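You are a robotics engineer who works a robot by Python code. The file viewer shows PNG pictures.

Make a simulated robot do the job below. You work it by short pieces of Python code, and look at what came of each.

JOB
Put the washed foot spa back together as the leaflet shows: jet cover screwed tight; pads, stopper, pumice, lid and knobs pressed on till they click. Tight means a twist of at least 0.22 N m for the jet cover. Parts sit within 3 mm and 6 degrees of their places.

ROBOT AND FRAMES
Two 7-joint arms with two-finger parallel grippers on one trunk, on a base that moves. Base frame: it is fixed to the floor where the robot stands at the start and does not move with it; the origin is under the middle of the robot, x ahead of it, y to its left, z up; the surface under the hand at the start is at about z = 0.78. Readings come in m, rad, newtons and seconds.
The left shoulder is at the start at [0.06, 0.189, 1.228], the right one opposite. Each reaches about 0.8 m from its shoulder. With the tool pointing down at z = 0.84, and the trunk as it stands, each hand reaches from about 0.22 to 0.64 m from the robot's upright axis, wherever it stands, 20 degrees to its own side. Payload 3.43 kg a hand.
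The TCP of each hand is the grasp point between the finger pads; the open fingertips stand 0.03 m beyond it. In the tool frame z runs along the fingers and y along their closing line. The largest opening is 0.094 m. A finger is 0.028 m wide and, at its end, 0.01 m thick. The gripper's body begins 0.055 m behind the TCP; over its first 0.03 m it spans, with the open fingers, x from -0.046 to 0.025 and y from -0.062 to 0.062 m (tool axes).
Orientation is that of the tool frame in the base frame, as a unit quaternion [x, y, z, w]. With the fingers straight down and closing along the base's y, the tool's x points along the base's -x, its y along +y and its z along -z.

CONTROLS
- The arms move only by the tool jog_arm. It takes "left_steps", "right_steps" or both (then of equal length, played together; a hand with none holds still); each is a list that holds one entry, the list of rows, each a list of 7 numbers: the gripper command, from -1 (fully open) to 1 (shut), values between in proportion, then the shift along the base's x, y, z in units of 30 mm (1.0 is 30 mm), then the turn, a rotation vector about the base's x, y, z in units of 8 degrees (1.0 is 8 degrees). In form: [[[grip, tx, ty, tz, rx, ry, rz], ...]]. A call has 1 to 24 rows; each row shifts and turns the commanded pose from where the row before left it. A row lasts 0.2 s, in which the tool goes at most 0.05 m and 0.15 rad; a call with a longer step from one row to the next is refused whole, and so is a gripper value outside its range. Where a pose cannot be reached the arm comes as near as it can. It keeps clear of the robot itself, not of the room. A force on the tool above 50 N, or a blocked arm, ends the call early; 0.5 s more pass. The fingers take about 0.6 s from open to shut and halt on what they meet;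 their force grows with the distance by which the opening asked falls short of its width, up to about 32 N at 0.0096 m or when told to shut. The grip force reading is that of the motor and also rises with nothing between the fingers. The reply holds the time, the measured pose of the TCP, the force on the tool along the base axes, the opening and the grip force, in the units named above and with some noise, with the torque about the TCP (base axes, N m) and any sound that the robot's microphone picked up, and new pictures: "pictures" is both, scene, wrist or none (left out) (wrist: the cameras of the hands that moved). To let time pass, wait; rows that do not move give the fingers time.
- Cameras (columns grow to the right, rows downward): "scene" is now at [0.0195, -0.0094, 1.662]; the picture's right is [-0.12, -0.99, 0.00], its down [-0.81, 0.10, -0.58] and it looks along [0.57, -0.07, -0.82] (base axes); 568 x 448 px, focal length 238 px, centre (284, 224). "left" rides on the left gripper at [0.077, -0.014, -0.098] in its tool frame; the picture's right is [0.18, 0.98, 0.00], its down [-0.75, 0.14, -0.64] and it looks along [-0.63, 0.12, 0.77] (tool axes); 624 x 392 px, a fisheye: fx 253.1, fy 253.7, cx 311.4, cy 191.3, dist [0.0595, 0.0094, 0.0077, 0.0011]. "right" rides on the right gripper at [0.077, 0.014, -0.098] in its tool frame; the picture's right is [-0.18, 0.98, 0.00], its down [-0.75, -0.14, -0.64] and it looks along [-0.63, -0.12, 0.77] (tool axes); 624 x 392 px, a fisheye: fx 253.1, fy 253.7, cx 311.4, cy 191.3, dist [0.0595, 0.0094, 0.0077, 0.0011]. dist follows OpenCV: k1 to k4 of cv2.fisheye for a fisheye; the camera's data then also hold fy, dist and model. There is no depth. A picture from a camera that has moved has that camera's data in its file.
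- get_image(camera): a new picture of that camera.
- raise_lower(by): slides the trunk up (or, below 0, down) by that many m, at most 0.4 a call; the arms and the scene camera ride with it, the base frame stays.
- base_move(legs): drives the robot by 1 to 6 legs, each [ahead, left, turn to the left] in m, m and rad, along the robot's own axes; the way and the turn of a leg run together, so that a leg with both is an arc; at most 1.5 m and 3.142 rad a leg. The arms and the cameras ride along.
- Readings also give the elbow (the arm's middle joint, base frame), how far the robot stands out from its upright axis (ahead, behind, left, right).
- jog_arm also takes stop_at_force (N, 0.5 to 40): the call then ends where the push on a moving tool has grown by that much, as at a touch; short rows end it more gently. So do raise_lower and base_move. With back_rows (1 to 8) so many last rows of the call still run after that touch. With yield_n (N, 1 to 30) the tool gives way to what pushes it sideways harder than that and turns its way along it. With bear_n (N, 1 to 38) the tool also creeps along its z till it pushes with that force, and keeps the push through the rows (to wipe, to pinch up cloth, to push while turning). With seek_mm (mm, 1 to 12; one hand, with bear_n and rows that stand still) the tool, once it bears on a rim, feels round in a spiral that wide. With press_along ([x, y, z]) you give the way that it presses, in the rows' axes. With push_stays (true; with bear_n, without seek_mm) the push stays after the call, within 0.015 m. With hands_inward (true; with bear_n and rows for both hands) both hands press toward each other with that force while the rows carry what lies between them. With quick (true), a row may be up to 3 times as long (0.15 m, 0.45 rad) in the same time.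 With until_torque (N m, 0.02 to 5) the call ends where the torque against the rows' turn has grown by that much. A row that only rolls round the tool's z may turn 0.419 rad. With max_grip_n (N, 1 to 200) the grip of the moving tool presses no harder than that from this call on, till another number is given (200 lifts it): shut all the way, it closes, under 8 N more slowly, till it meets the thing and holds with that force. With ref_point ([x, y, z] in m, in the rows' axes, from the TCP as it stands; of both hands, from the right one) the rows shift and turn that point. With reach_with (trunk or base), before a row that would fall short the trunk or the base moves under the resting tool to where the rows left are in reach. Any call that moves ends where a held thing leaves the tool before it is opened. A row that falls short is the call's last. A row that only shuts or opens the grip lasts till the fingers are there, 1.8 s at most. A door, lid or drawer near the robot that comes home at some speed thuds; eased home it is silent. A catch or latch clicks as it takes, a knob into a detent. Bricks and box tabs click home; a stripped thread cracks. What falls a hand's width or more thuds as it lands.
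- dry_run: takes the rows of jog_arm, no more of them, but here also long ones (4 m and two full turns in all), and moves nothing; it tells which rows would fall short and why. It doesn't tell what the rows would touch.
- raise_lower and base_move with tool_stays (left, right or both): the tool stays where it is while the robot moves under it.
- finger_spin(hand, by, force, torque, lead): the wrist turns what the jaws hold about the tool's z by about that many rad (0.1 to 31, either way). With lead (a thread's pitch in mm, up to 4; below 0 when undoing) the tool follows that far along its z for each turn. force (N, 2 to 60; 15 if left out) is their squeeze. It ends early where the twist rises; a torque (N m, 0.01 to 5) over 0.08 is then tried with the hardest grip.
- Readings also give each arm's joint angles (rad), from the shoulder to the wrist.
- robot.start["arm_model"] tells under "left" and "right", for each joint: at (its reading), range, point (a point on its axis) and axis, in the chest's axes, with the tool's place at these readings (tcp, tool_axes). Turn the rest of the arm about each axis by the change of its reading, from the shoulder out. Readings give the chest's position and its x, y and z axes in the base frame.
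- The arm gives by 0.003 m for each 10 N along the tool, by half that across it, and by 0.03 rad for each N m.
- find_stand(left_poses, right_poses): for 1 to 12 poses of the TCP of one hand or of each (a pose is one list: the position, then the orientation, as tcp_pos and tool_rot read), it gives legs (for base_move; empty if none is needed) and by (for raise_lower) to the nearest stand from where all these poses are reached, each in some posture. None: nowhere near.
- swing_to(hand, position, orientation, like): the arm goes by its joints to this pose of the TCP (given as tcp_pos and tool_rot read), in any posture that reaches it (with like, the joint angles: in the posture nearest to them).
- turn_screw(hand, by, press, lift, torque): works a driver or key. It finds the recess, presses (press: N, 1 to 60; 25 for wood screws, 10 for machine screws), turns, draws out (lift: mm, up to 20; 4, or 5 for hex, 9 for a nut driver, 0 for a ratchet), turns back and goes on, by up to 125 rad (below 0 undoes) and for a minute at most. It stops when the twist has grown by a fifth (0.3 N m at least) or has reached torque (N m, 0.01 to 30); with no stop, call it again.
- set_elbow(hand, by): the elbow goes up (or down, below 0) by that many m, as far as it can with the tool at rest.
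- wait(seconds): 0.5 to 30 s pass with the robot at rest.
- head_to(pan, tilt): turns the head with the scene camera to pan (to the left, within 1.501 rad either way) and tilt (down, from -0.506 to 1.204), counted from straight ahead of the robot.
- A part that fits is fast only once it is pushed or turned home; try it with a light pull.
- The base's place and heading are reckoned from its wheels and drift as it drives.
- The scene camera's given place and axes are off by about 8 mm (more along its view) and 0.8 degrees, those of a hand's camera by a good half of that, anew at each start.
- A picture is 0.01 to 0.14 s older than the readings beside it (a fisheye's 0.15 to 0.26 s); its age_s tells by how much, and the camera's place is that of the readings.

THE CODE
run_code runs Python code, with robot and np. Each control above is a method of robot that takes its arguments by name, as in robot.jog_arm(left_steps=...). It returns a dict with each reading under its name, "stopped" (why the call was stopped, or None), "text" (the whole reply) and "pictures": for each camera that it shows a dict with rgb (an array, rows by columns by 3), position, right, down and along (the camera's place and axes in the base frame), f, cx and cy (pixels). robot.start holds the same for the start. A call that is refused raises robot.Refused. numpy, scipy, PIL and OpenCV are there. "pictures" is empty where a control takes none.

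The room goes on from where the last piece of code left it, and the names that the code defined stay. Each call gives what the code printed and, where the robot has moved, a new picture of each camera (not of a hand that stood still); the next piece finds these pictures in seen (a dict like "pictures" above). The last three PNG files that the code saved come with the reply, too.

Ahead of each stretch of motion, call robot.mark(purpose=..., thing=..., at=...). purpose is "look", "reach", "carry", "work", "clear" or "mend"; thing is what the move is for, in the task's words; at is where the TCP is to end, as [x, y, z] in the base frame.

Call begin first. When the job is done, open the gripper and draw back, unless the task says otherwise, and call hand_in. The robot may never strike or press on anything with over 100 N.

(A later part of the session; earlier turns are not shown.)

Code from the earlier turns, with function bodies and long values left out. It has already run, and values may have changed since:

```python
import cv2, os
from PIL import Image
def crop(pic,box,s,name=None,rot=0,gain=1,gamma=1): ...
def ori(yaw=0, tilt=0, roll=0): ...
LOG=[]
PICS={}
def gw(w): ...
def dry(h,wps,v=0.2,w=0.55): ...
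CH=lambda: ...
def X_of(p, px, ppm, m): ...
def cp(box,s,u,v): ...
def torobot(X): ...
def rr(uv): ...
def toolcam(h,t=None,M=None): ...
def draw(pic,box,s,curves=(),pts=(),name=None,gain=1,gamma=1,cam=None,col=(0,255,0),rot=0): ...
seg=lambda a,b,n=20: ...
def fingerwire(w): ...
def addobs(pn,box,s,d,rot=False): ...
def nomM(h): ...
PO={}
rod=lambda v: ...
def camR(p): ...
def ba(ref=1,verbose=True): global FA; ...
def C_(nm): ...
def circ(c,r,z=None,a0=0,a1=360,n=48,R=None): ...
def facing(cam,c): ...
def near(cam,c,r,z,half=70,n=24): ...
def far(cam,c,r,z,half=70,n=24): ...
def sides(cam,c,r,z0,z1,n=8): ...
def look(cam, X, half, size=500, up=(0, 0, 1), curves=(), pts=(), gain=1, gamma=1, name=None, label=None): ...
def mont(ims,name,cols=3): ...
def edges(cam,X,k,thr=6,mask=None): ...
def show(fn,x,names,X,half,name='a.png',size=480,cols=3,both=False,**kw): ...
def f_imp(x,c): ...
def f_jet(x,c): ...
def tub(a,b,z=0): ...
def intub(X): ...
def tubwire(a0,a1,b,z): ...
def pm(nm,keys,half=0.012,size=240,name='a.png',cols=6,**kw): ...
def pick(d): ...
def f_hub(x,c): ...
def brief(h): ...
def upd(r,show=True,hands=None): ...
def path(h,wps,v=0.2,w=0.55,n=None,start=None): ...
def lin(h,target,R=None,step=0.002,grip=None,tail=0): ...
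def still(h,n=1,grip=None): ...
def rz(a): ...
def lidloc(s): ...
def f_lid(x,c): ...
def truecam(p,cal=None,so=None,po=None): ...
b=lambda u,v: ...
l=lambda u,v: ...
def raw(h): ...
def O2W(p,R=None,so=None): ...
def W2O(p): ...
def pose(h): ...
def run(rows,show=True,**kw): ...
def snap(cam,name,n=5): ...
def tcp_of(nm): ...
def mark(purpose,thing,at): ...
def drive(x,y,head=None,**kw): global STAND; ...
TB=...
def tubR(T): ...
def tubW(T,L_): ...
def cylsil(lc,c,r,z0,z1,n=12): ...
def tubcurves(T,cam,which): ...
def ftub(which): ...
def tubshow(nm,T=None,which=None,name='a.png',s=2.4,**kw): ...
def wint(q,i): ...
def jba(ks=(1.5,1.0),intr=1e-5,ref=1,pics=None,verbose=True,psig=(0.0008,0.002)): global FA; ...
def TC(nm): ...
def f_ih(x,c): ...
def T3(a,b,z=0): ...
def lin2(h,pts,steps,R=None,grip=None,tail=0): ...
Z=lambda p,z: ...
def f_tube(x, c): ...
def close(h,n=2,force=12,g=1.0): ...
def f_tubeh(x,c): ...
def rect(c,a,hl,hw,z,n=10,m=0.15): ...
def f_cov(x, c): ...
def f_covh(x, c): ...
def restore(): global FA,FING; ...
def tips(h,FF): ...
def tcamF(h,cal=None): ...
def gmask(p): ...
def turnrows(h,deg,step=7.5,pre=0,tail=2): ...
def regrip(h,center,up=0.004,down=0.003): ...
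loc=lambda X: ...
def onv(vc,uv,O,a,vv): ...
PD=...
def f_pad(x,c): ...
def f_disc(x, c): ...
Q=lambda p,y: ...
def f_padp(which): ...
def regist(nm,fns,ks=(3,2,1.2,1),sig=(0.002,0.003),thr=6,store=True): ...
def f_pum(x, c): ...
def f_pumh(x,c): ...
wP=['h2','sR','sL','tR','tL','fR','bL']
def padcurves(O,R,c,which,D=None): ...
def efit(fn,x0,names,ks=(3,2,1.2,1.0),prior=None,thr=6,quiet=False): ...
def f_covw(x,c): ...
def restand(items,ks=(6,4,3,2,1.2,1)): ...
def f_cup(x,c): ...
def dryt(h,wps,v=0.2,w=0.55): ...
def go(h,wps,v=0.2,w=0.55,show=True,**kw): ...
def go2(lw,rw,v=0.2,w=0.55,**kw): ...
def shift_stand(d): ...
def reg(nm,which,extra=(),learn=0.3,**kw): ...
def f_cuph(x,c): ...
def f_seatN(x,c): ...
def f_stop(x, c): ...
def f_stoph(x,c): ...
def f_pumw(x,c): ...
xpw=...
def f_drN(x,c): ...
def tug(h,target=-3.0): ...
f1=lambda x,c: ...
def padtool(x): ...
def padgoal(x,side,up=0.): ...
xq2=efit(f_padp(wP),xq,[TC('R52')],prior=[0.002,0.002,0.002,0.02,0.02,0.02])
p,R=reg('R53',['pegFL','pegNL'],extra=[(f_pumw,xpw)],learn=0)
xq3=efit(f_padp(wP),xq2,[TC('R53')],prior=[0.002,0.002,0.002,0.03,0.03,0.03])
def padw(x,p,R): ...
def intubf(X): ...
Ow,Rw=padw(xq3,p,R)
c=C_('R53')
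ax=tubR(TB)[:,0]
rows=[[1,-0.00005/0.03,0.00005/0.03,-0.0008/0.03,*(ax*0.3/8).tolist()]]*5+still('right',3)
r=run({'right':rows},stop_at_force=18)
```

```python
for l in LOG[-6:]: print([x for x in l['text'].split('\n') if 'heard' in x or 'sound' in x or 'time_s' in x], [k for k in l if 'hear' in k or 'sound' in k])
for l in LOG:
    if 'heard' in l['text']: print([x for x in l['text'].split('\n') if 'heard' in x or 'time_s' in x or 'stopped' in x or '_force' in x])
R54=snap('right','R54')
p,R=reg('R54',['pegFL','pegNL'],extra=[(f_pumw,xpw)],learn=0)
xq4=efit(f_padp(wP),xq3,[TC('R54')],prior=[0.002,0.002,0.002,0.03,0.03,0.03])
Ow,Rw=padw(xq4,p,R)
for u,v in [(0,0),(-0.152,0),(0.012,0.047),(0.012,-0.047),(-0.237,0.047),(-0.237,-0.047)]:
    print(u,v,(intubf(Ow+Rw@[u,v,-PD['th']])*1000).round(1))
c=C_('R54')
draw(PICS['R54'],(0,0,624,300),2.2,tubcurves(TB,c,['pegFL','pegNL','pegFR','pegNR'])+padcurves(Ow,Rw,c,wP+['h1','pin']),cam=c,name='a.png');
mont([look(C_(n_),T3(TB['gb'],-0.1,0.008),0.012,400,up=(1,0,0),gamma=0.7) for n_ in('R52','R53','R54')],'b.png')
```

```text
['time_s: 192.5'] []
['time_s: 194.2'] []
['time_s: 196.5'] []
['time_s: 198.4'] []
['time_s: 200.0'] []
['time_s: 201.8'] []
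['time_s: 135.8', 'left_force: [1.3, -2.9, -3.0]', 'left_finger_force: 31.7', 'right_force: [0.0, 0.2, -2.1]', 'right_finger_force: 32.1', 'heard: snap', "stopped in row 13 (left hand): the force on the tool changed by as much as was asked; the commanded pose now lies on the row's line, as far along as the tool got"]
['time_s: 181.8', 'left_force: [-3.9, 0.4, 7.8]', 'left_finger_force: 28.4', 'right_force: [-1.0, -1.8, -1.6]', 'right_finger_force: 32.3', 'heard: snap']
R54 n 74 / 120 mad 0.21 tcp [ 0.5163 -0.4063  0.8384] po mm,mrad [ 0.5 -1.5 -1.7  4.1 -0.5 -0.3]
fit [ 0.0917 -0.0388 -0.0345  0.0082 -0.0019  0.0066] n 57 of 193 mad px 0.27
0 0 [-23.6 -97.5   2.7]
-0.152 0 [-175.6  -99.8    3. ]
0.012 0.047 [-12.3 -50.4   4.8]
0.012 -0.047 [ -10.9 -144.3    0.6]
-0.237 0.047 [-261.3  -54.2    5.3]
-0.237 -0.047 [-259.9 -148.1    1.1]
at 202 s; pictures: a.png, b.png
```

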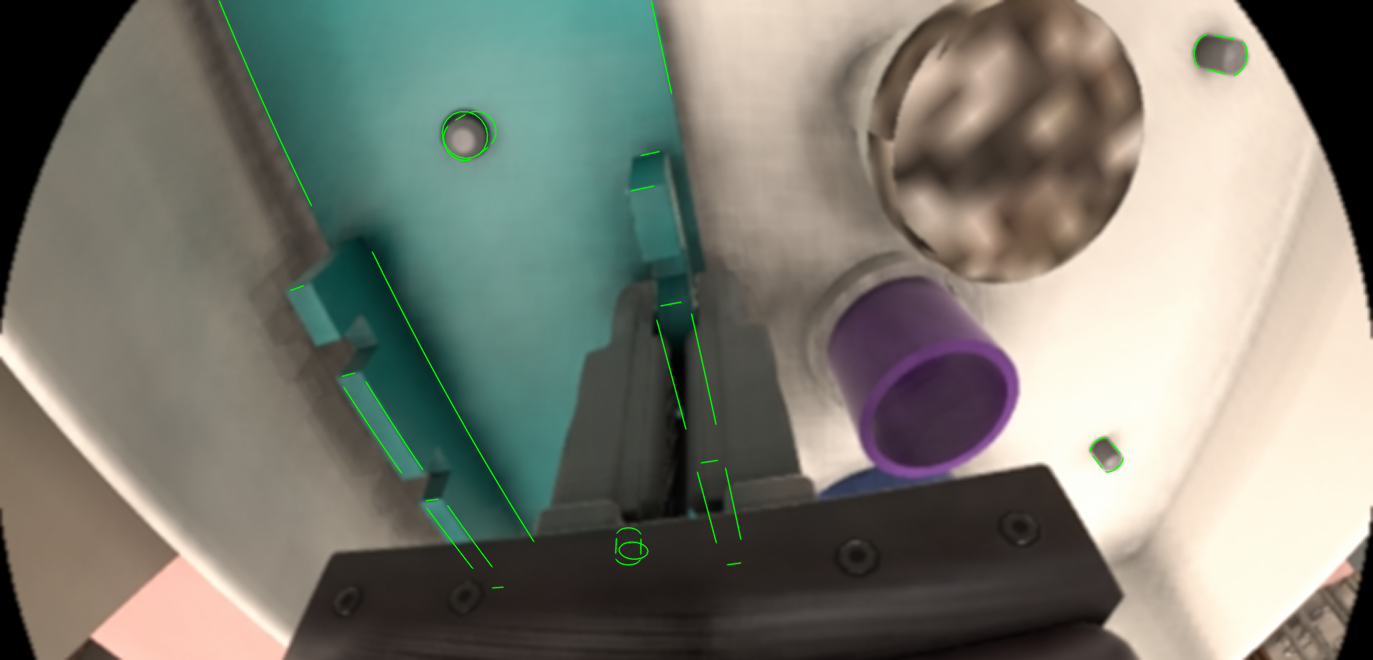

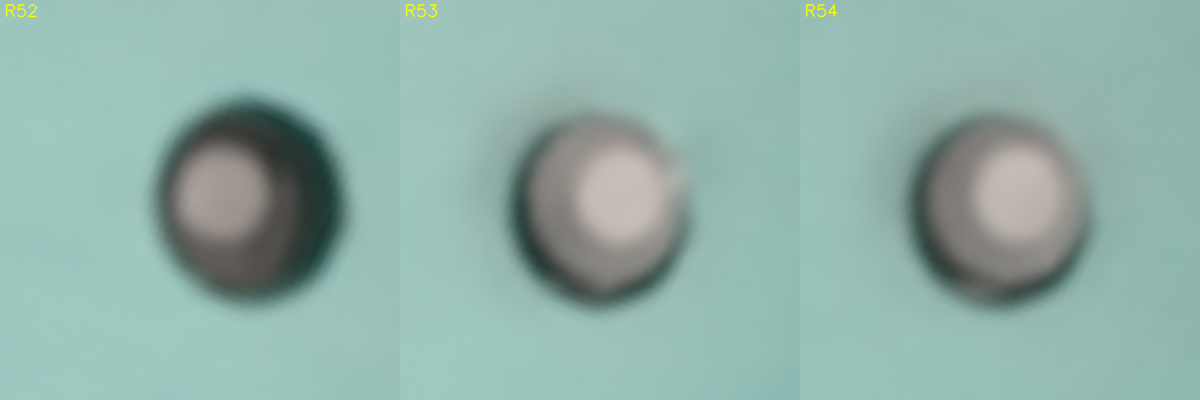

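```python
print([(k,v['cam']) for k,v in PICS.items()])
import glob;print(sorted(glob.glob('*.png')))
ims=[]
for k,v in PICS.items():
    if v['cam']=='right':
        im=cv2.resize(v['rgb'],(416,261)).copy();cv2.putText(im,k,(4,16),0,0.6,(255,255,0),1);ims.append(im)
mont(ims,'a.png',4)
```

```text
[('S0', 'scene'), ('L0', 'left'), ('R0', 'right'), ('S1', 'scene'), ('L1', 'left'), ('R1', 'right'), ('R2', 'right'), ('L2', 'left'), ('S2', 'scene'), ('R3', 'right'), ('L3', 'left'), ('L4', 'left'), ('L4b', 'left'), ('L5', 'left'), ('L6', 'left'), ('L7', 'left'), ('L8', 'left'), ('L9', 'left'), ('R9', 'right'), ('S9', 'scene'), ('L10', 'left'), ('L11', 'left'), ('L12', 'left'), ('L13', 'left'), ('L14', 'left'), ('L15', 'left'), ('S15', 'scene'), ('L16', 'left'), ('S16', 'scene'), ('R16', 'right'), ('L17', 'left'), ('L18', 'left'), ('L19', 'left'), ('L20', 'left'), ('L21', 'left'), ('R21', 'right'), ('L22', 'left'), ('L23', 'left'), ('L24', 'left'), ('L25', 'left'), ('L26', 'left'), ('L27', 'left'), ('R27', 'right'), ('L28', 'left'), ('R28', 'right'), ('L29', 'left'), ('R29', 'right'), ('L30', 'left'), ('R30', 'right'), ('L31', 'left'), ('R31', 'right'), ('L32', 'left'), ('R32', 'right'), ('S32', 'scene'), ('L33', 'left'), ('L34', 'left'), ('L35', 'left'), ('S35', 'scene'), ('L36', 'left'), ('L37', 'left'), ('L38', 'left'), ('L39', 'left'), ('L40', 'left'), ('L41', 'left'), ('L42', 'left'), ('L43', 'left'), ('S43', 'scene'), ('L44', 'left'), ('L45', 'left'), ('L46', 'left'), ('L47', 'left'), ('L48', 'left'), ('L49', 'left'), ('R50', 'right'), ('R51', 'right'), ('L51', 'left'), ('S51', 'scene'), ('R52', 'right'), ('R53', 'right'), ('R54', 'right')]
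['a.png', 'b.png', 'c.png']
Traceback (most recent call last):
  File "code111", line 8, in <module>
    mont(ims,'a.png',4)
    ~~~~^^^^^^^^^^^^^^^
  File "code19", line 30, in mont
    Image.fromarray(np.vstack([np.hstack(ims[i:i+cols]) for i in range(0,len(ims),cols)])).save(name)
    ~~~~~~~~~~~~~~~^^^^^^^^^^^^^^^^^^^^^^^^^^^^^^^^^^^^^^^^^^^^^^^^^^^^^^^^^^^^^^^^^^^^^^^
TypeError: Cannot handle this data type: (1, 1, 3), <f4
at 202 s; pictures: none, as the robot has not moved
```

```python
ims=[]
for k,v in PICS.items():
    if v['cam']=='right':
        im=cv2.resize(np.clip(v['rgb'],0,255).astype(np.uint8),(416,261)).copy();cv2.putText(im,k,(4,16),0,0.6,(255,255,0),1);ims.append(im)
mont(ims,'a.png',4)
```

```text
at 202 s; pictures: a.png
```

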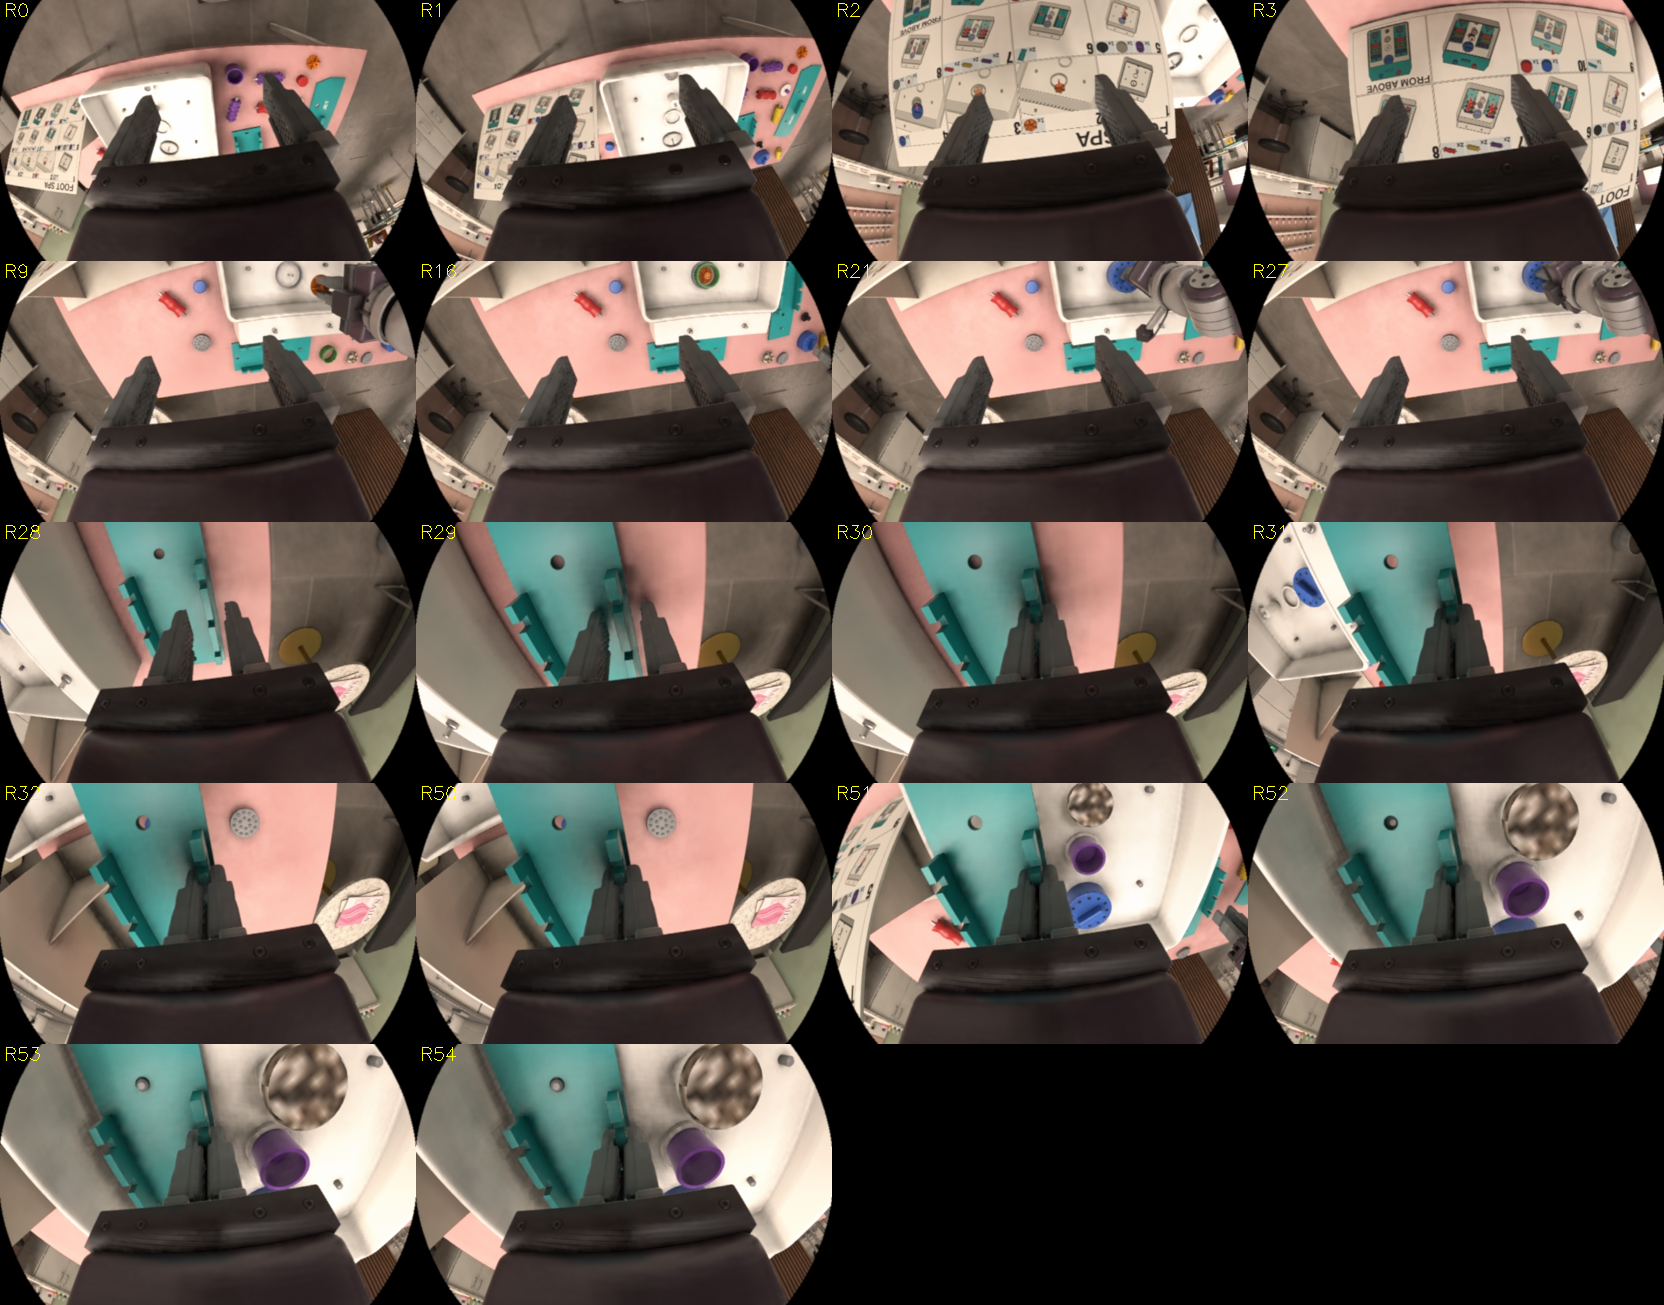

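```python
crop(PICS['R3'],(150,0,400,200),6,name='a.png',rot=180);
crop(PICS['R3'],(330,0,590,220),6,name='b.png',rot=180);
crop(PICS['R2'],(170,0,420,110),6,name='c.png',rot=180);
```

```text
at 202 s; pictures: a.png, b.png, c.png
```

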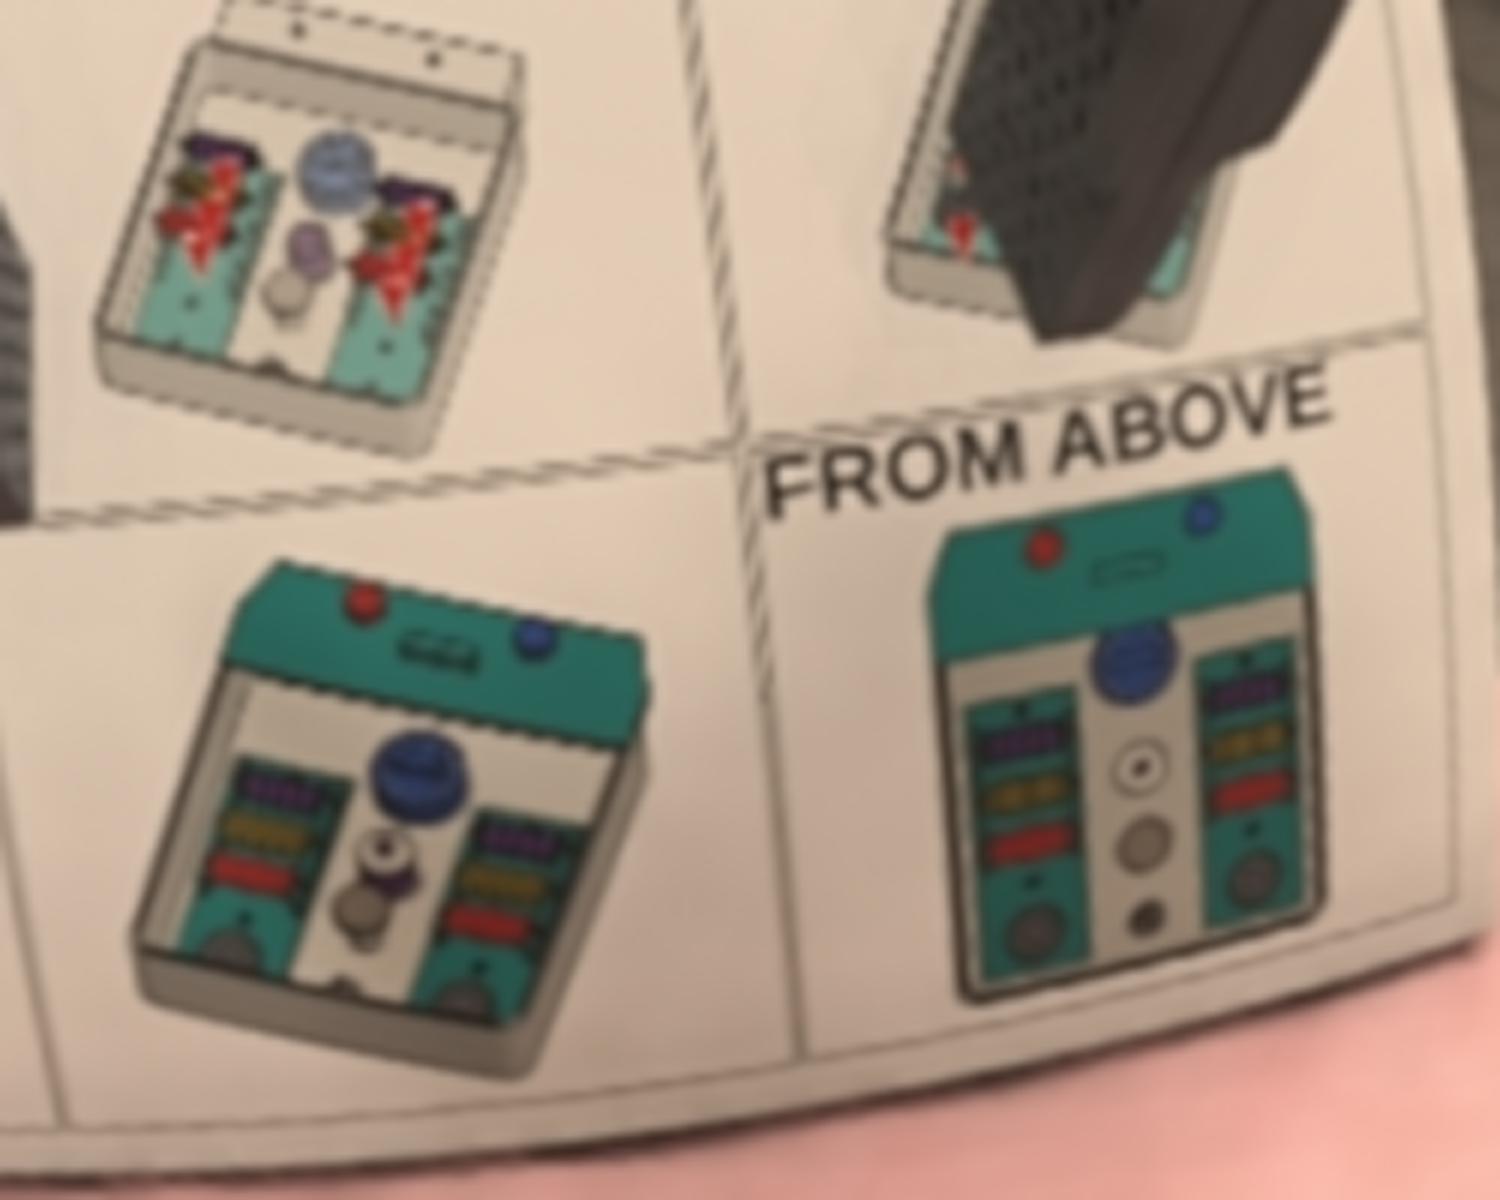

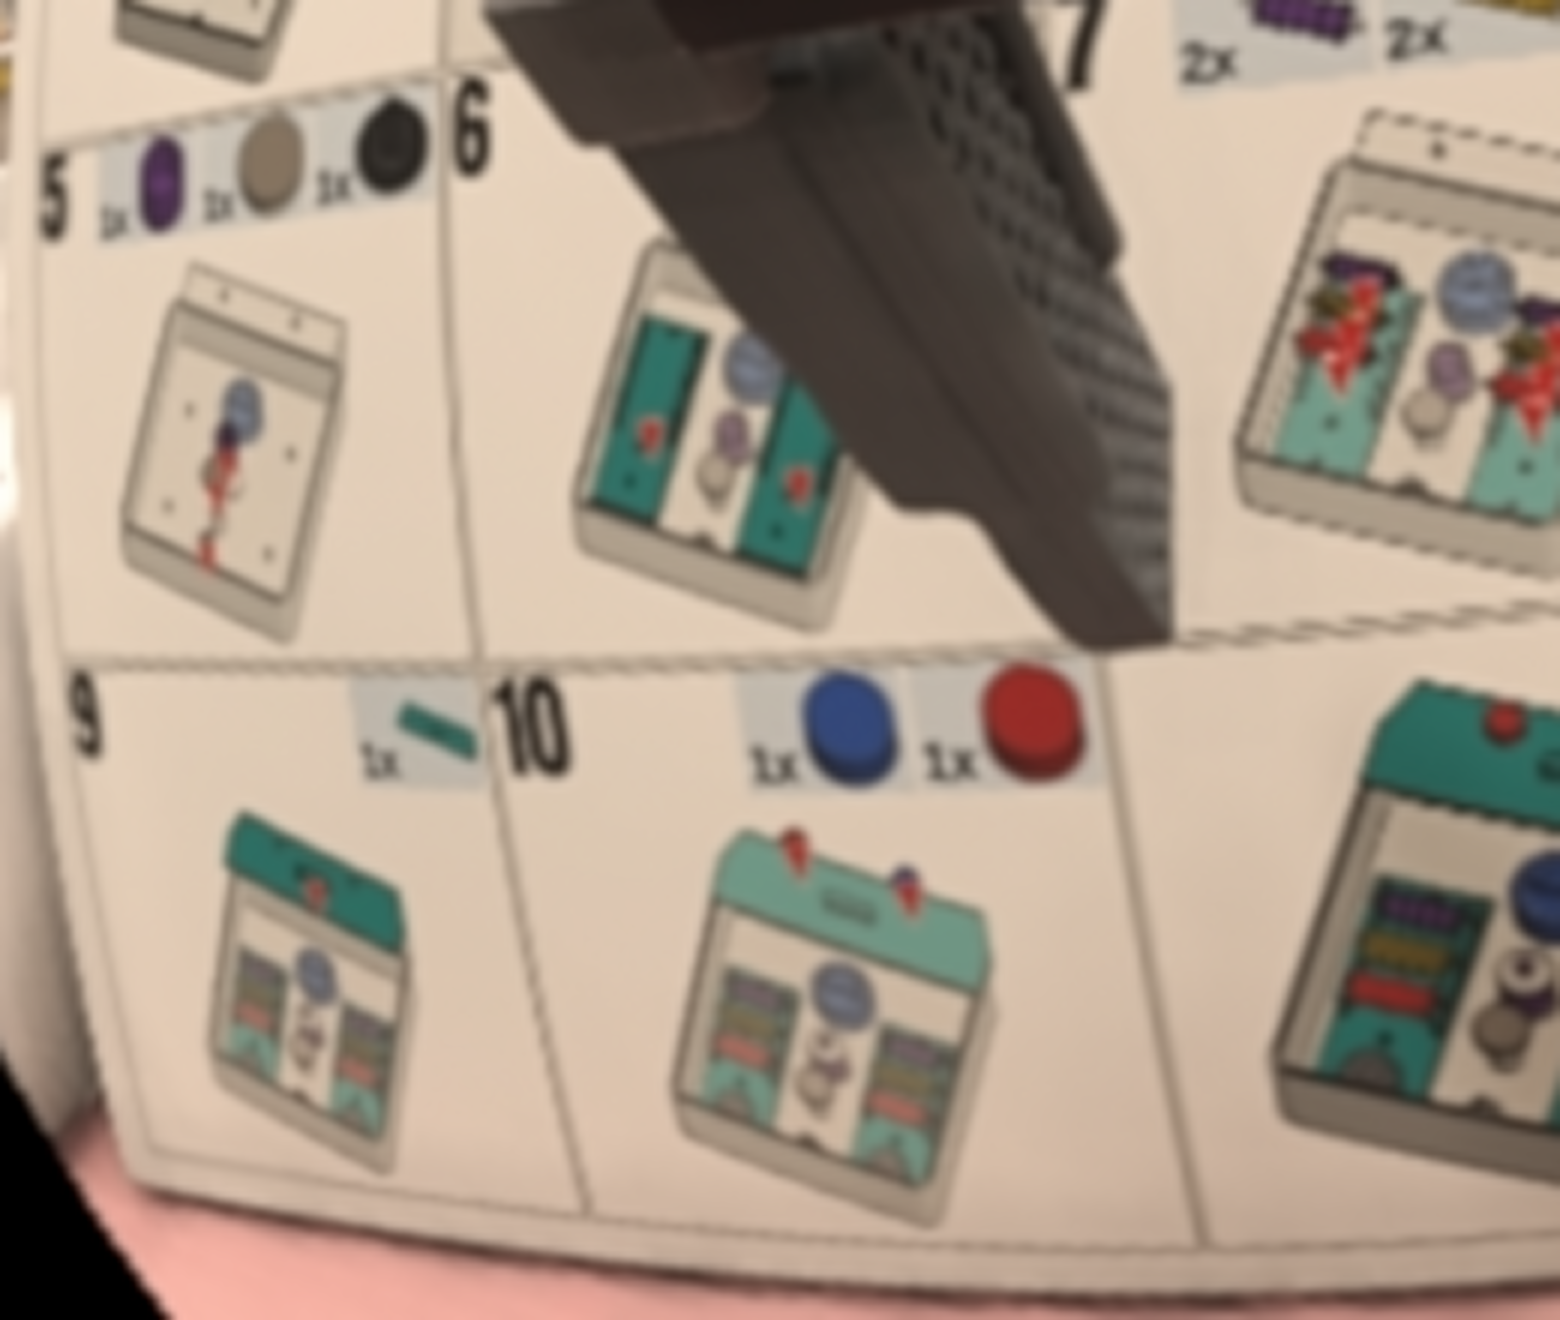

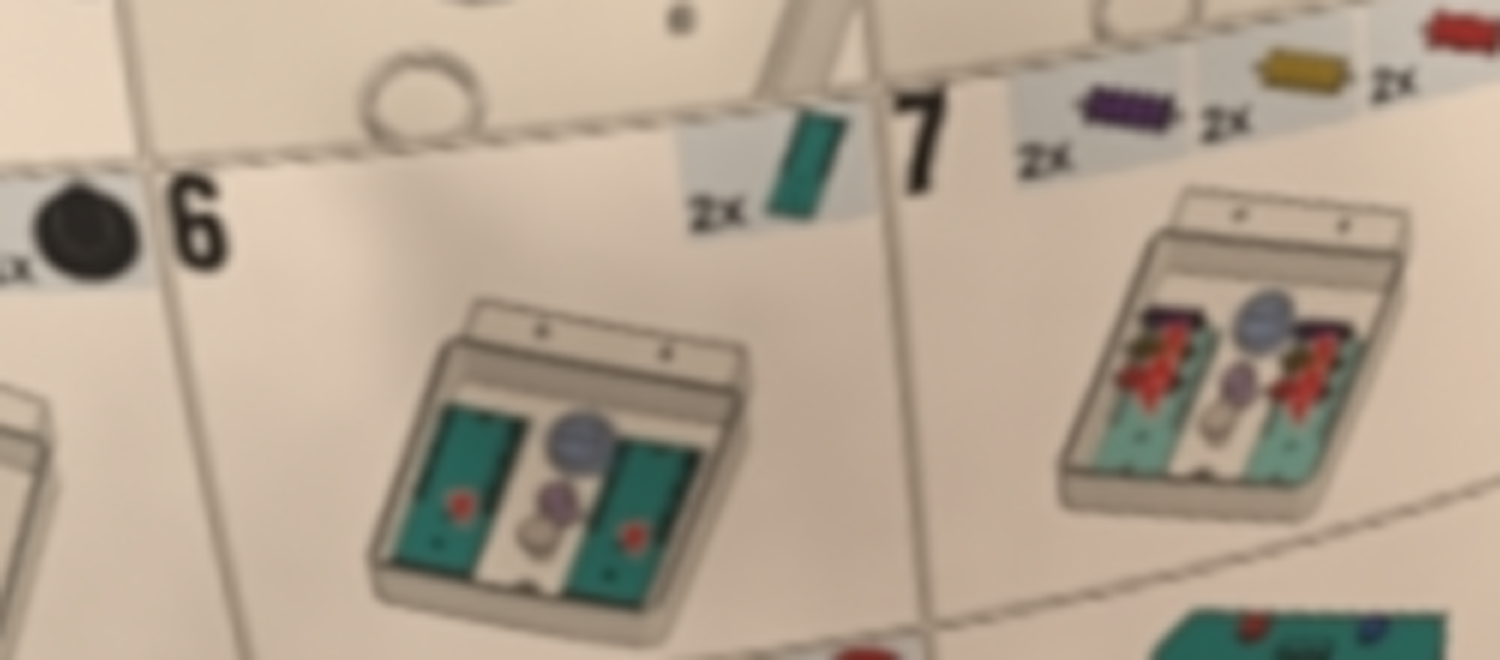

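```python
rows=[[1,0,0.00005/0.03,0.0023/0.03,*(-ax*0.54/8).tolist()]]*5+still('right',4)
r=run({'right':rows})
print(pose('right')[0])
R55=snap('right','R55')
p,R=reg('R55',['pegFL','pegNL'],extra=[(f_pumw,xpw)],learn=0)
xq5=efit(f_padp(wP),xq3,[TC('R55')],ks=(6,4,3,2,1.2,1),prior=[0.003,0.003,0.003,0.03,0.03,0.03])
Ow,Rw=padw(xq5,p,R)
for u,v in [(0,0),(-0.152,0),(0.012,0.047),(0.012,-0.047),(-0.237,0.047),(-0.237,-0.047)]:
    print(u,v,(intubf(Ow+Rw@[u,v,-PD['th']])*1000).round(1))
c=C_('R55')
draw(PICS['R55'],(0,0,624,300),2.2,tubcurves(TB,c,['pegFL','pegNL','pegFR','pegNR'])+padcurves(Ow,Rw,c,wP+['h1','pin']),cam=c,name='a.png');
mont([look(C_(n_),T3(TB['gb'],-0.1,0.008),0.012,400,up=(1,0,0),gamma=0.7) for n_ in('R53','R54','R55')],'b.png')
```

```text
time_s: 203.7 | right_tcp_pos: [0.5186, -0.4039, 0.8409] | right_tool_rot: [0.037, 0.999, 0.011, 0.002] | right_force: [2.1, 1.4, -1.8] | right_mean force: [0.67, 2.59, -0.48] | right_wrist_torque: [0.09, -0.13, -0.1] | right_gripper_width: 0.0077 | right_finger_force: 32.0 | right_joint angles: [-0.106, 0.438, 1.274, 1.365, 0.346, 0.059, -0.248]
[ 0.5146 -0.4049  0.8409]
R55 n 69 / 120 mad 0.15 tcp [ 0.5163 -0.4062  0.8401] po mm,mrad [ 1.3 -1.1 -1.3  5.  -2.6  0.1]
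fit [ 0.0921 -0.0409 -0.0373 -0.008  -0.0165  0.0049] n 82 of 193 mad px 0.21
0 0 [ -23.2 -100.5    2.4]
-0.152 0 [-175.2 -100.     2.3]
0.012 0.047 [-11.  -53.5   2.8]
0.012 -0.047 [ -11.3 -147.5    1.9]
-0.237 0.047 [-260.   -52.8    2.8]
-0.237 -0.047 [-260.3 -146.8    1.8]
at 204 s; pictures: scene, a.png, b.png
```

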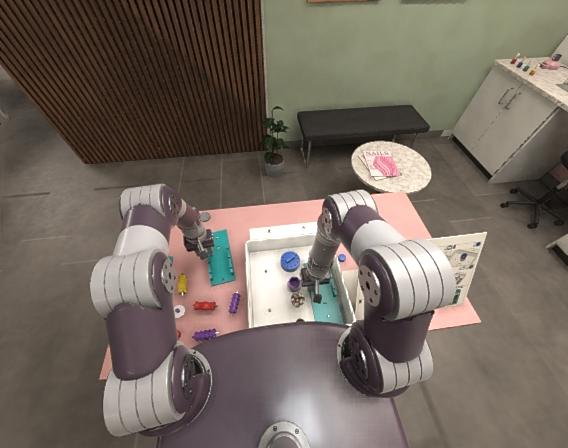

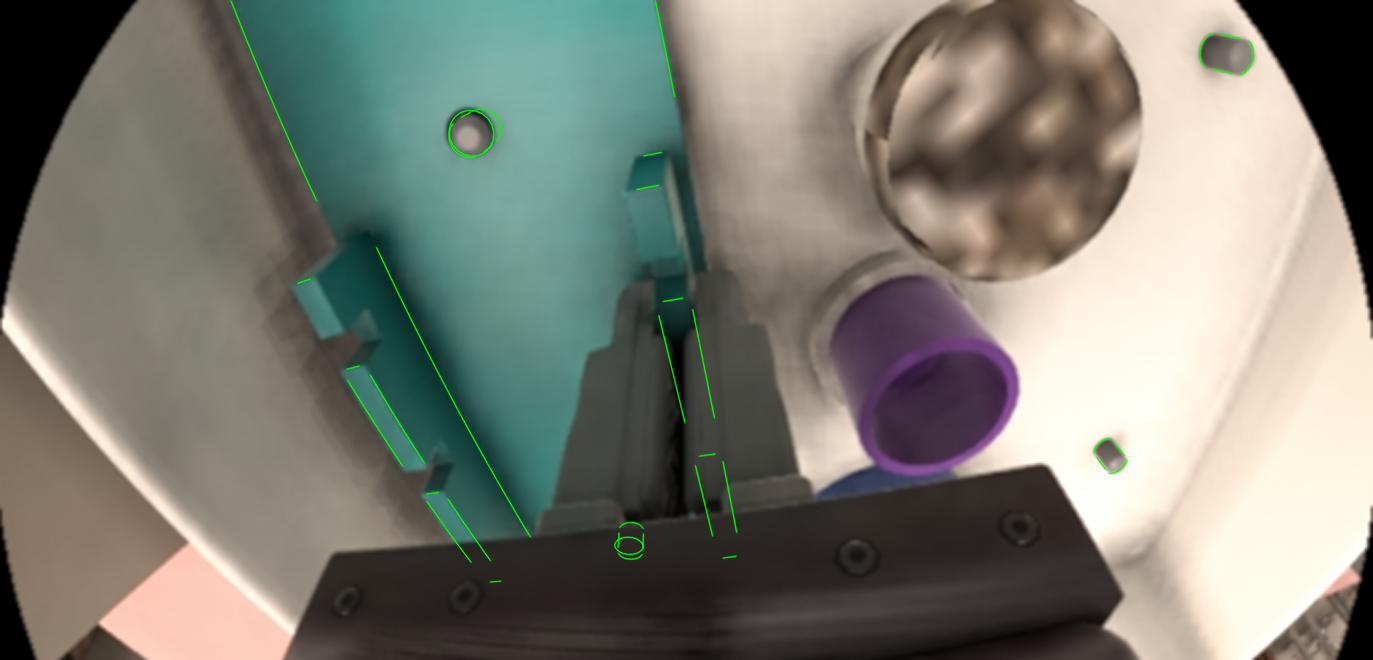

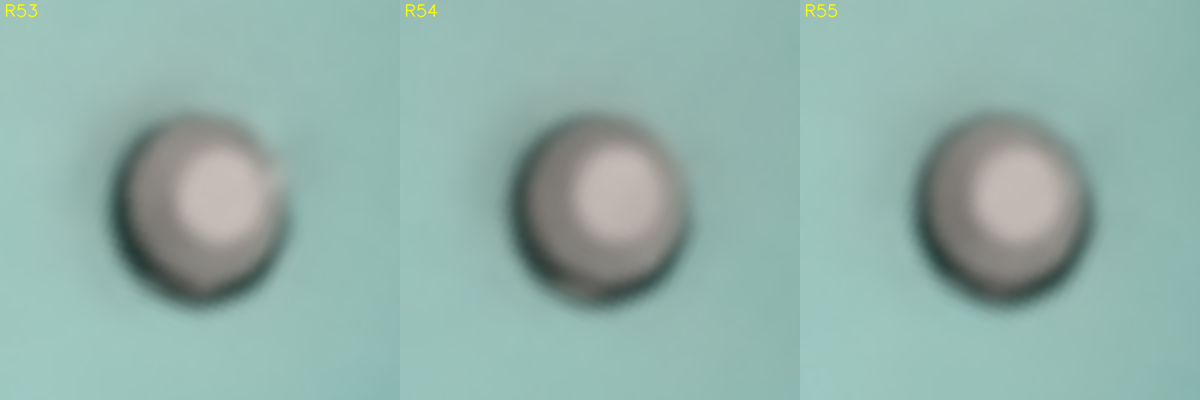

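```python
rows=[[1,0,0.00015/0.03,0.0008/0.03,0,0,0]]*2+still('right',4)
r=run({'right':rows})
print(pose('right')[0])
for l in LOG[-10:]: print(l['time_s'],l['right_force'],l.get('right_mean force'),l['right_wrist_torque'],l['right_tcp_pos'])
R56=snap('right','R56')
p,R=reg('R56',['pegFL','pegNL'],extra=[(f_pumw,xpw)],learn=0)
xq6=efit(f_padp(wP),xq3,[TC('R56')],ks=(4,3,2,1.2,1),prior=[0.003,0.003,0.003,0.03,0.03,0.03])
Ow,Rw=padw(xq6,p,R)
for u,v in [(0,0),(-0.152,0),(0.012,0.047),(0.012,-0.047),(-0.237,0.047),(-0.237,-0.047)]:
    print(u,v,(intubf(Ow+Rw@[u,v,-PD['th']])*1000).round(1))
mont([look(C_(n_),T3(TB['gb'],-0.1,0.008),0.012,400,up=(1,0,0),gamma=0.7) for n_ in('R53','R55','R56')],'b.png')
```

```text
time_s: 205.0 | right_tcp_pos: [0.5194, -0.4039, 0.8441] | right_tool_rot: [0.035, 0.999, 0.011, 0.002] | right_force: [0.4, -0.2, -1.9] | right_mean force: [-0.24, -0.41, -1.95] | right_wrist_torque: [0.1, -0.04, -0.01] | right_gripper_width: 0.0077 | right_finger_force: 32.2 | right_joint angles: [-0.108, 0.431, 1.271, 1.372, 0.346, 0.063, -0.248]
[ 0.516  -0.4055  0.8427]
184.3 [-0.4, -1.0, -2.8] [0.05, 0.13, -1.93] [0.0, -0.02, 0.01] [0.7081, -0.6116, 0.9902]
188.4 [0.6, 0.5, -2.5] None [-0.01, -0.09, 0.03] [0.6922, -0.5067, 0.9887]
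192.5 [0.5, -0.3, -1.8] None [0.05, -0.05, 0.02] [0.5218, -0.4083, 0.9365]
194.2 [0.0, -1.3, -2.8] None [-0.03, -0.04, -0.06] [0.5213, -0.4046, 0.8518]
196.5 [0.6, 0.7, -0.6] None [0.1, -0.07, -0.12] [0.5198, -0.4058, 0.8409]
198.4 [1.0, 0.0, 15.0] [2.02, -1.04, 16.02] [-0.19, -0.27, -0.14] [0.5194, -0.4041, 0.8406]
200.0 [-0.2, -0.7, 15.5] [1.24, -2.19, 16.95] [-0.67, -0.07, -0.27] [0.5193, -0.4043, 0.8405]
201.8 [-1.0, 0.3, 27.4] [-0.75, 0.46, 27.6] [-0.75, 0.04, -0.12] [0.5195, -0.4055, 0.8396]
203.7 [2.1, 1.4, -1.8] [0.67, 2.59, -0.48] [0.09, -0.13, -0.1] [0.5186, -0.4039, 0.8409]
205.0 [0.4, -0.2, -1.9] [-0.24, -0.41, -1.95] [0.1, -0.04, -0.01] [0.5194, -0.4039, 0.8441]
R56 n 72 / 120 mad 0.16 tcp [ 0.5168 -0.4055  0.8422] po mm,mrad [ 0.8 -1.5 -1.8  5.  -2.  -0.2]
fit [ 0.0922 -0.0408 -0.0372 -0.0071 -0.0154  0.0038] n 85 of 193 mad px 0.19
0 0 [-22.6 -99.3   4.5]
-0.152 0 [-174.6  -99.5    4.4]
0.012 0.047 [-10.7 -52.3   5.1]
0.012 -0.047 [ -10.5 -146.3    3.9]
-0.237 0.047 [-259.7  -52.7    4.9]
-0.237 -0.047 [-259.5 -146.7    3.8]
at 205 s; pictures: scene, b.png
```

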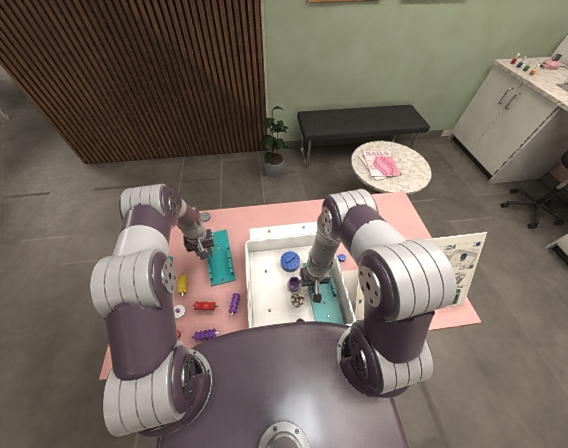

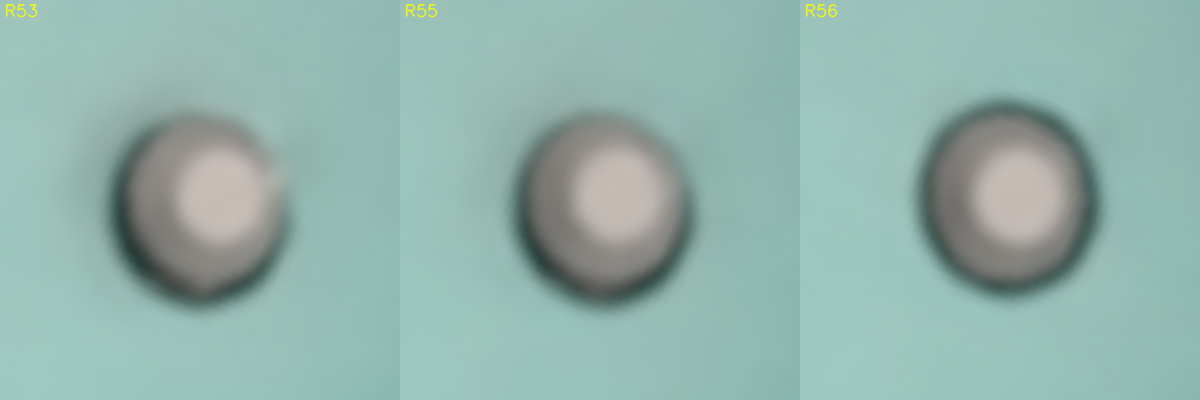

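```python
p=pose('right')[0]
mark('mend','right pad',Z(p,p[2]-0.003))
r=run({'right':lin2('right',[Z(p,p[2]-0.003)],[0.0015],tail=1)+still('right',2,gw(0.02))})
p=pose('right')[0];Rp_=ori(np.degrees(TB['yaw']))
P_=T3(TB['ga']-0.090,-0.1,0.0023+0.0056+0.0335)
mark('mend','right pad',P_)
r=go('right',[(Z(p,0.872),Rp_,None,0.12),(Z(P_,0.872),Rp_,1.0,0.12),(Z(P_,0.843),Rp_,None,0.1)])
R57=snap('right','R57')
p,R=reg('R57',['pegFL','pegNL'],extra=[(f_pumw,xpw)],learn=0)
def padT(side,up=0): return np.r_[T3(TB['ga'],side*0.1,PD['th']+up),TB['yaw'],0,0]
xR=efit(f_padp(['h2','tR','tL','fR','fL','bL','bR']),padT(-1,0.002),['R57'],prior=[0.002,0.002,0.002,0.02,0.02,0.02]);print((intubf(xR[:3])*1000).round(1))
c=C_('R57')
draw(PICS['R57'],(0,0,624,300),2.2,tubcurves(TB,c,['pegFL','pegNL','pegFR','pegNR'])+f_padp(['h2','tR','tL','fR','fL','bL','bR'])(xR,c),cam=c,name='a.png');
```

```text
time_s: 206.3 | right_tcp_pos: [0.5197, -0.4049, 0.8414] | right_tool_rot: [0.035, 0.999, 0.011, 0.002] | right_force: [-0.3, -0.3, -0.4] | right_mean force: [-0.09, 0.35, -0.46] | right_wrist_torque: [-0.04, 0.02, 0.01] | right_gripper_width: 0.0197 | right_finger_force: 0.1 | right_joint angles: [-0.103, 0.435, 1.283, 1.356, 0.347, 0.065, -0.255]
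time_s: 208.0 | right_tcp_pos: [0.5229, -0.4247, 0.8741] | right_tool_rot: [0.024, 1.0, 0.013, -0.008] | right_force: [-2.1, 5.1, 1.7] | right_wrist_torque: [0.26, 0.12, 0.46] | right_gripper_width: 0.0083 | right_finger_force: 32.0 | right_joint angles: [-0.031, 0.379, 1.141, 1.525, 0.237, 0.113, -0.236] | stops so far: 1, the hardest at 65 N | stopped in row 6 (right hand): the force on the tool passed its limit at 65 N (the readings are from after the stop); the commanded pose is now the measured one
STOPPED stopped in row 6 (right hand): the force on the tool passed its limit at 65 N (the readings are from after the stop); the commanded pose is now the measured one
R57 n 34 / 120 mad 0.24 tcp [ 0.5183 -0.4245  0.876 ] po mm,mrad [-1.4 -0.1  0.3  0.2 -9.1  0.2]
fit [ 0.6037 -0.4506  0.8041 -0.0679  0.0055  0.0402] n 20 of 166 mad px 0.15
[-24.9 -98.1   9.9]
at 208 s; hardest force stop 65 N; pictures: scene, right, a.png
```

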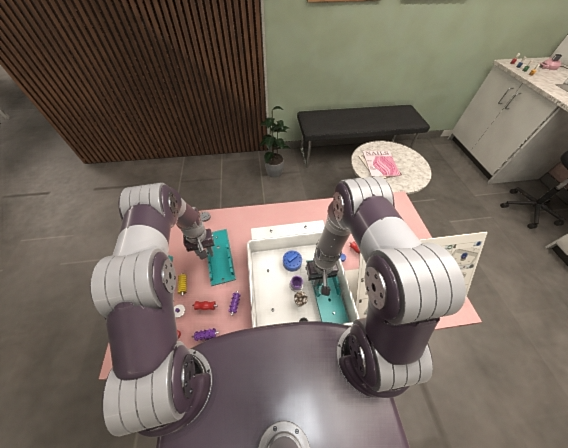

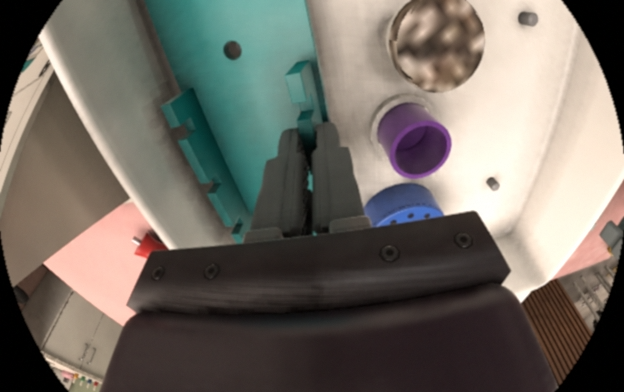

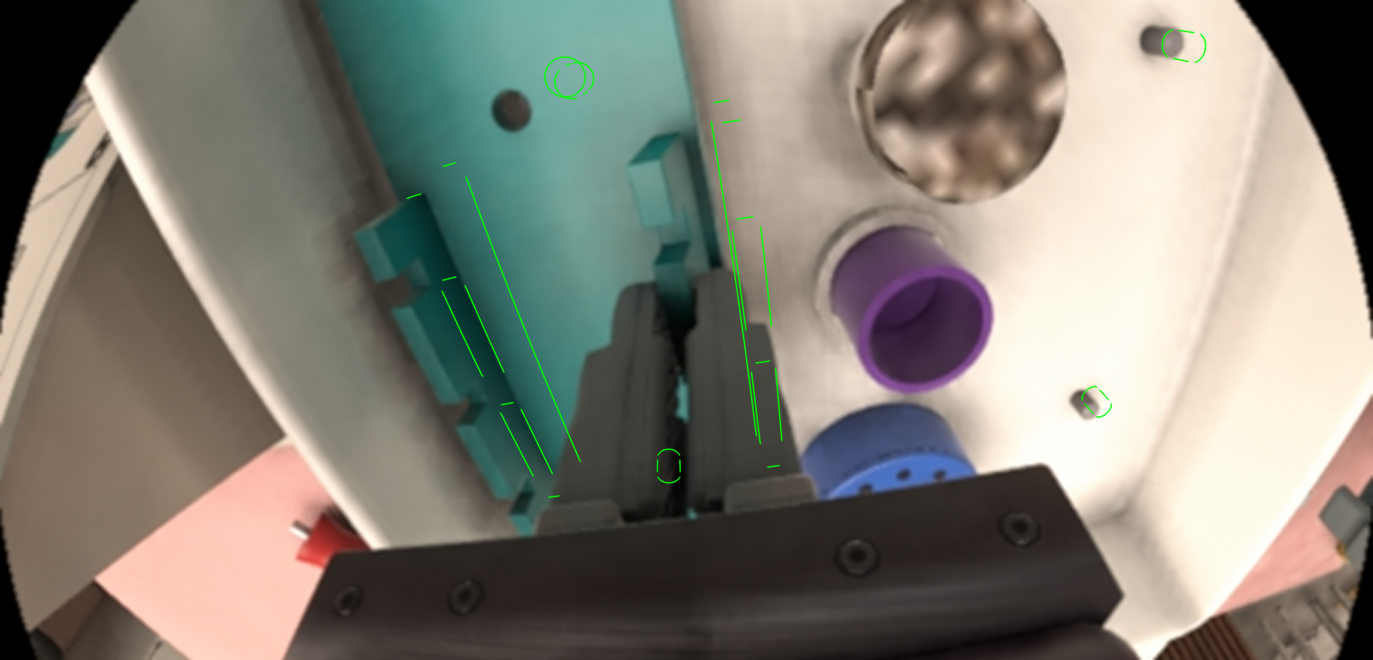

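```python
print(LOG[-1]['text'])
S57=snap('scene','S57');L57=snap('left','L57')
PO.pop('R57',None)
def warpTB(x,T=None):
    T=dict(T or TB);T['x'],T['y'],T['yaw']=x[:3];return T
def tubxf(X,T0,T1):
    X=np.asarray(X,float);l=(X-tubW(T0,[0,0,0]))@tubR(T0);return l@tubR(T1).T+tubW(T1,[0,0,0])
TBold=dict(TB);xpw_old=xpw.copy()
def f_tubmove(which,pum=True):
    def f(x,c):
        T=warpTB(x,TBold);out=tubcurves(T,c,which)
        if pum:
            q=xpw_old.copy();q[:2]=tubxf([q[0],q[1],0.8],TBold,T)[:2];out+=f_pumw(q,c)
        return out
    return f
xT=efit(f_tubmove(['pegFL','pegNL']),[TB['x'],TB['y']-0.005,TB['yaw']],['R57'],ks=(6,4,3,2,1.2,1),prior=[0.01,0.01,0.05],thr=4)
print((xT-[TB['x'],TB['y'],TB['yaw']])*1000)
c=C_('R57')
draw(PICS['R57'],(0,0,624,300),2.2,f_tubmove(['pegFL','pegNL','pegNR','seatT'])(xT,c),cam=c,name='a.png');
a_=crop(PICS['S51'],(150,190,400,345),4);b_=crop(PICS['S57'],(150,190,400,345),4)
Image.fromarray(np.vstack([a_,b_])).save('b.png')
a_=crop(PICS['L51'],(0,0,624,330),1.6);b_=crop(PICS['L57'],(0,0,624,330),1.6)
Image.fromarray(np.vstack([a_,b_])).save('c.png')
```

```text
time_s: 208.0
left_tcp_pos: [0.7222, -0.0352, 0.8702]
left_tool_rot: [-0.035, 0.999, 0.002, -0.001]
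left_force: [-0.7, 0.2, -0.2]
left_wrist_torque: [0.02, -0.02, 0.03]
left_gripper_width: 0.0298
left_finger_force: 0.1
left_joint angles: [0.089, 0.986, 0.433, 1.265, -0.01, 0.457, 0.07]
left_elbow: [0.569, -0.0383, 1.3053]
right_tcp_pos: [0.5229, -0.4247, 0.8741]
right_tool_rot: [0.024, 1.0, 0.013, -0.008]
right_force: [-2.1, 5.1, 1.7]
right_wrist_torque: [0.26, 0.12, 0.46]
right_gripper_width: 0.0083
right_finger_force: 32.0
right_joint angles: [-0.031, 0.379, 1.141, 1.525, 0.237, 0.113, -0.236]
right_elbow: [0.463, -0.4262, 1.3449]
right joints allow a turn about the tool's z of: [5.76, -2.967]
trunk travel left (down, up): [-0.8, 0.19]
robot x, y, heading: [0.1991, -0.2252, -0.081]
stands out: [0.553, 0.24, 0.281, 0.26]
chest position: [0.202, -0.2224, 1.2256]
chest axes: [[0.9967, -0.0806, -0.0015], [0.0806, 0.9967, -0.0011], [0.0016, 0.001, 1.0]]
head pan, tilt: [-0.12, 0.953]
stops so far: 1, the hardest at 65 N
stopped in row 6 (right hand): the force on the tool passed its limit at 65 N (the readings are from after the stop); the commanded pose is now the measured one
fit [ 0.6367 -0.3626 -0.0704] n 103 of 120 mad px 0.29
[-0.0408 -7.6356 13.5209]
at 208 s; pictures: a.png, b.png, c.png
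```

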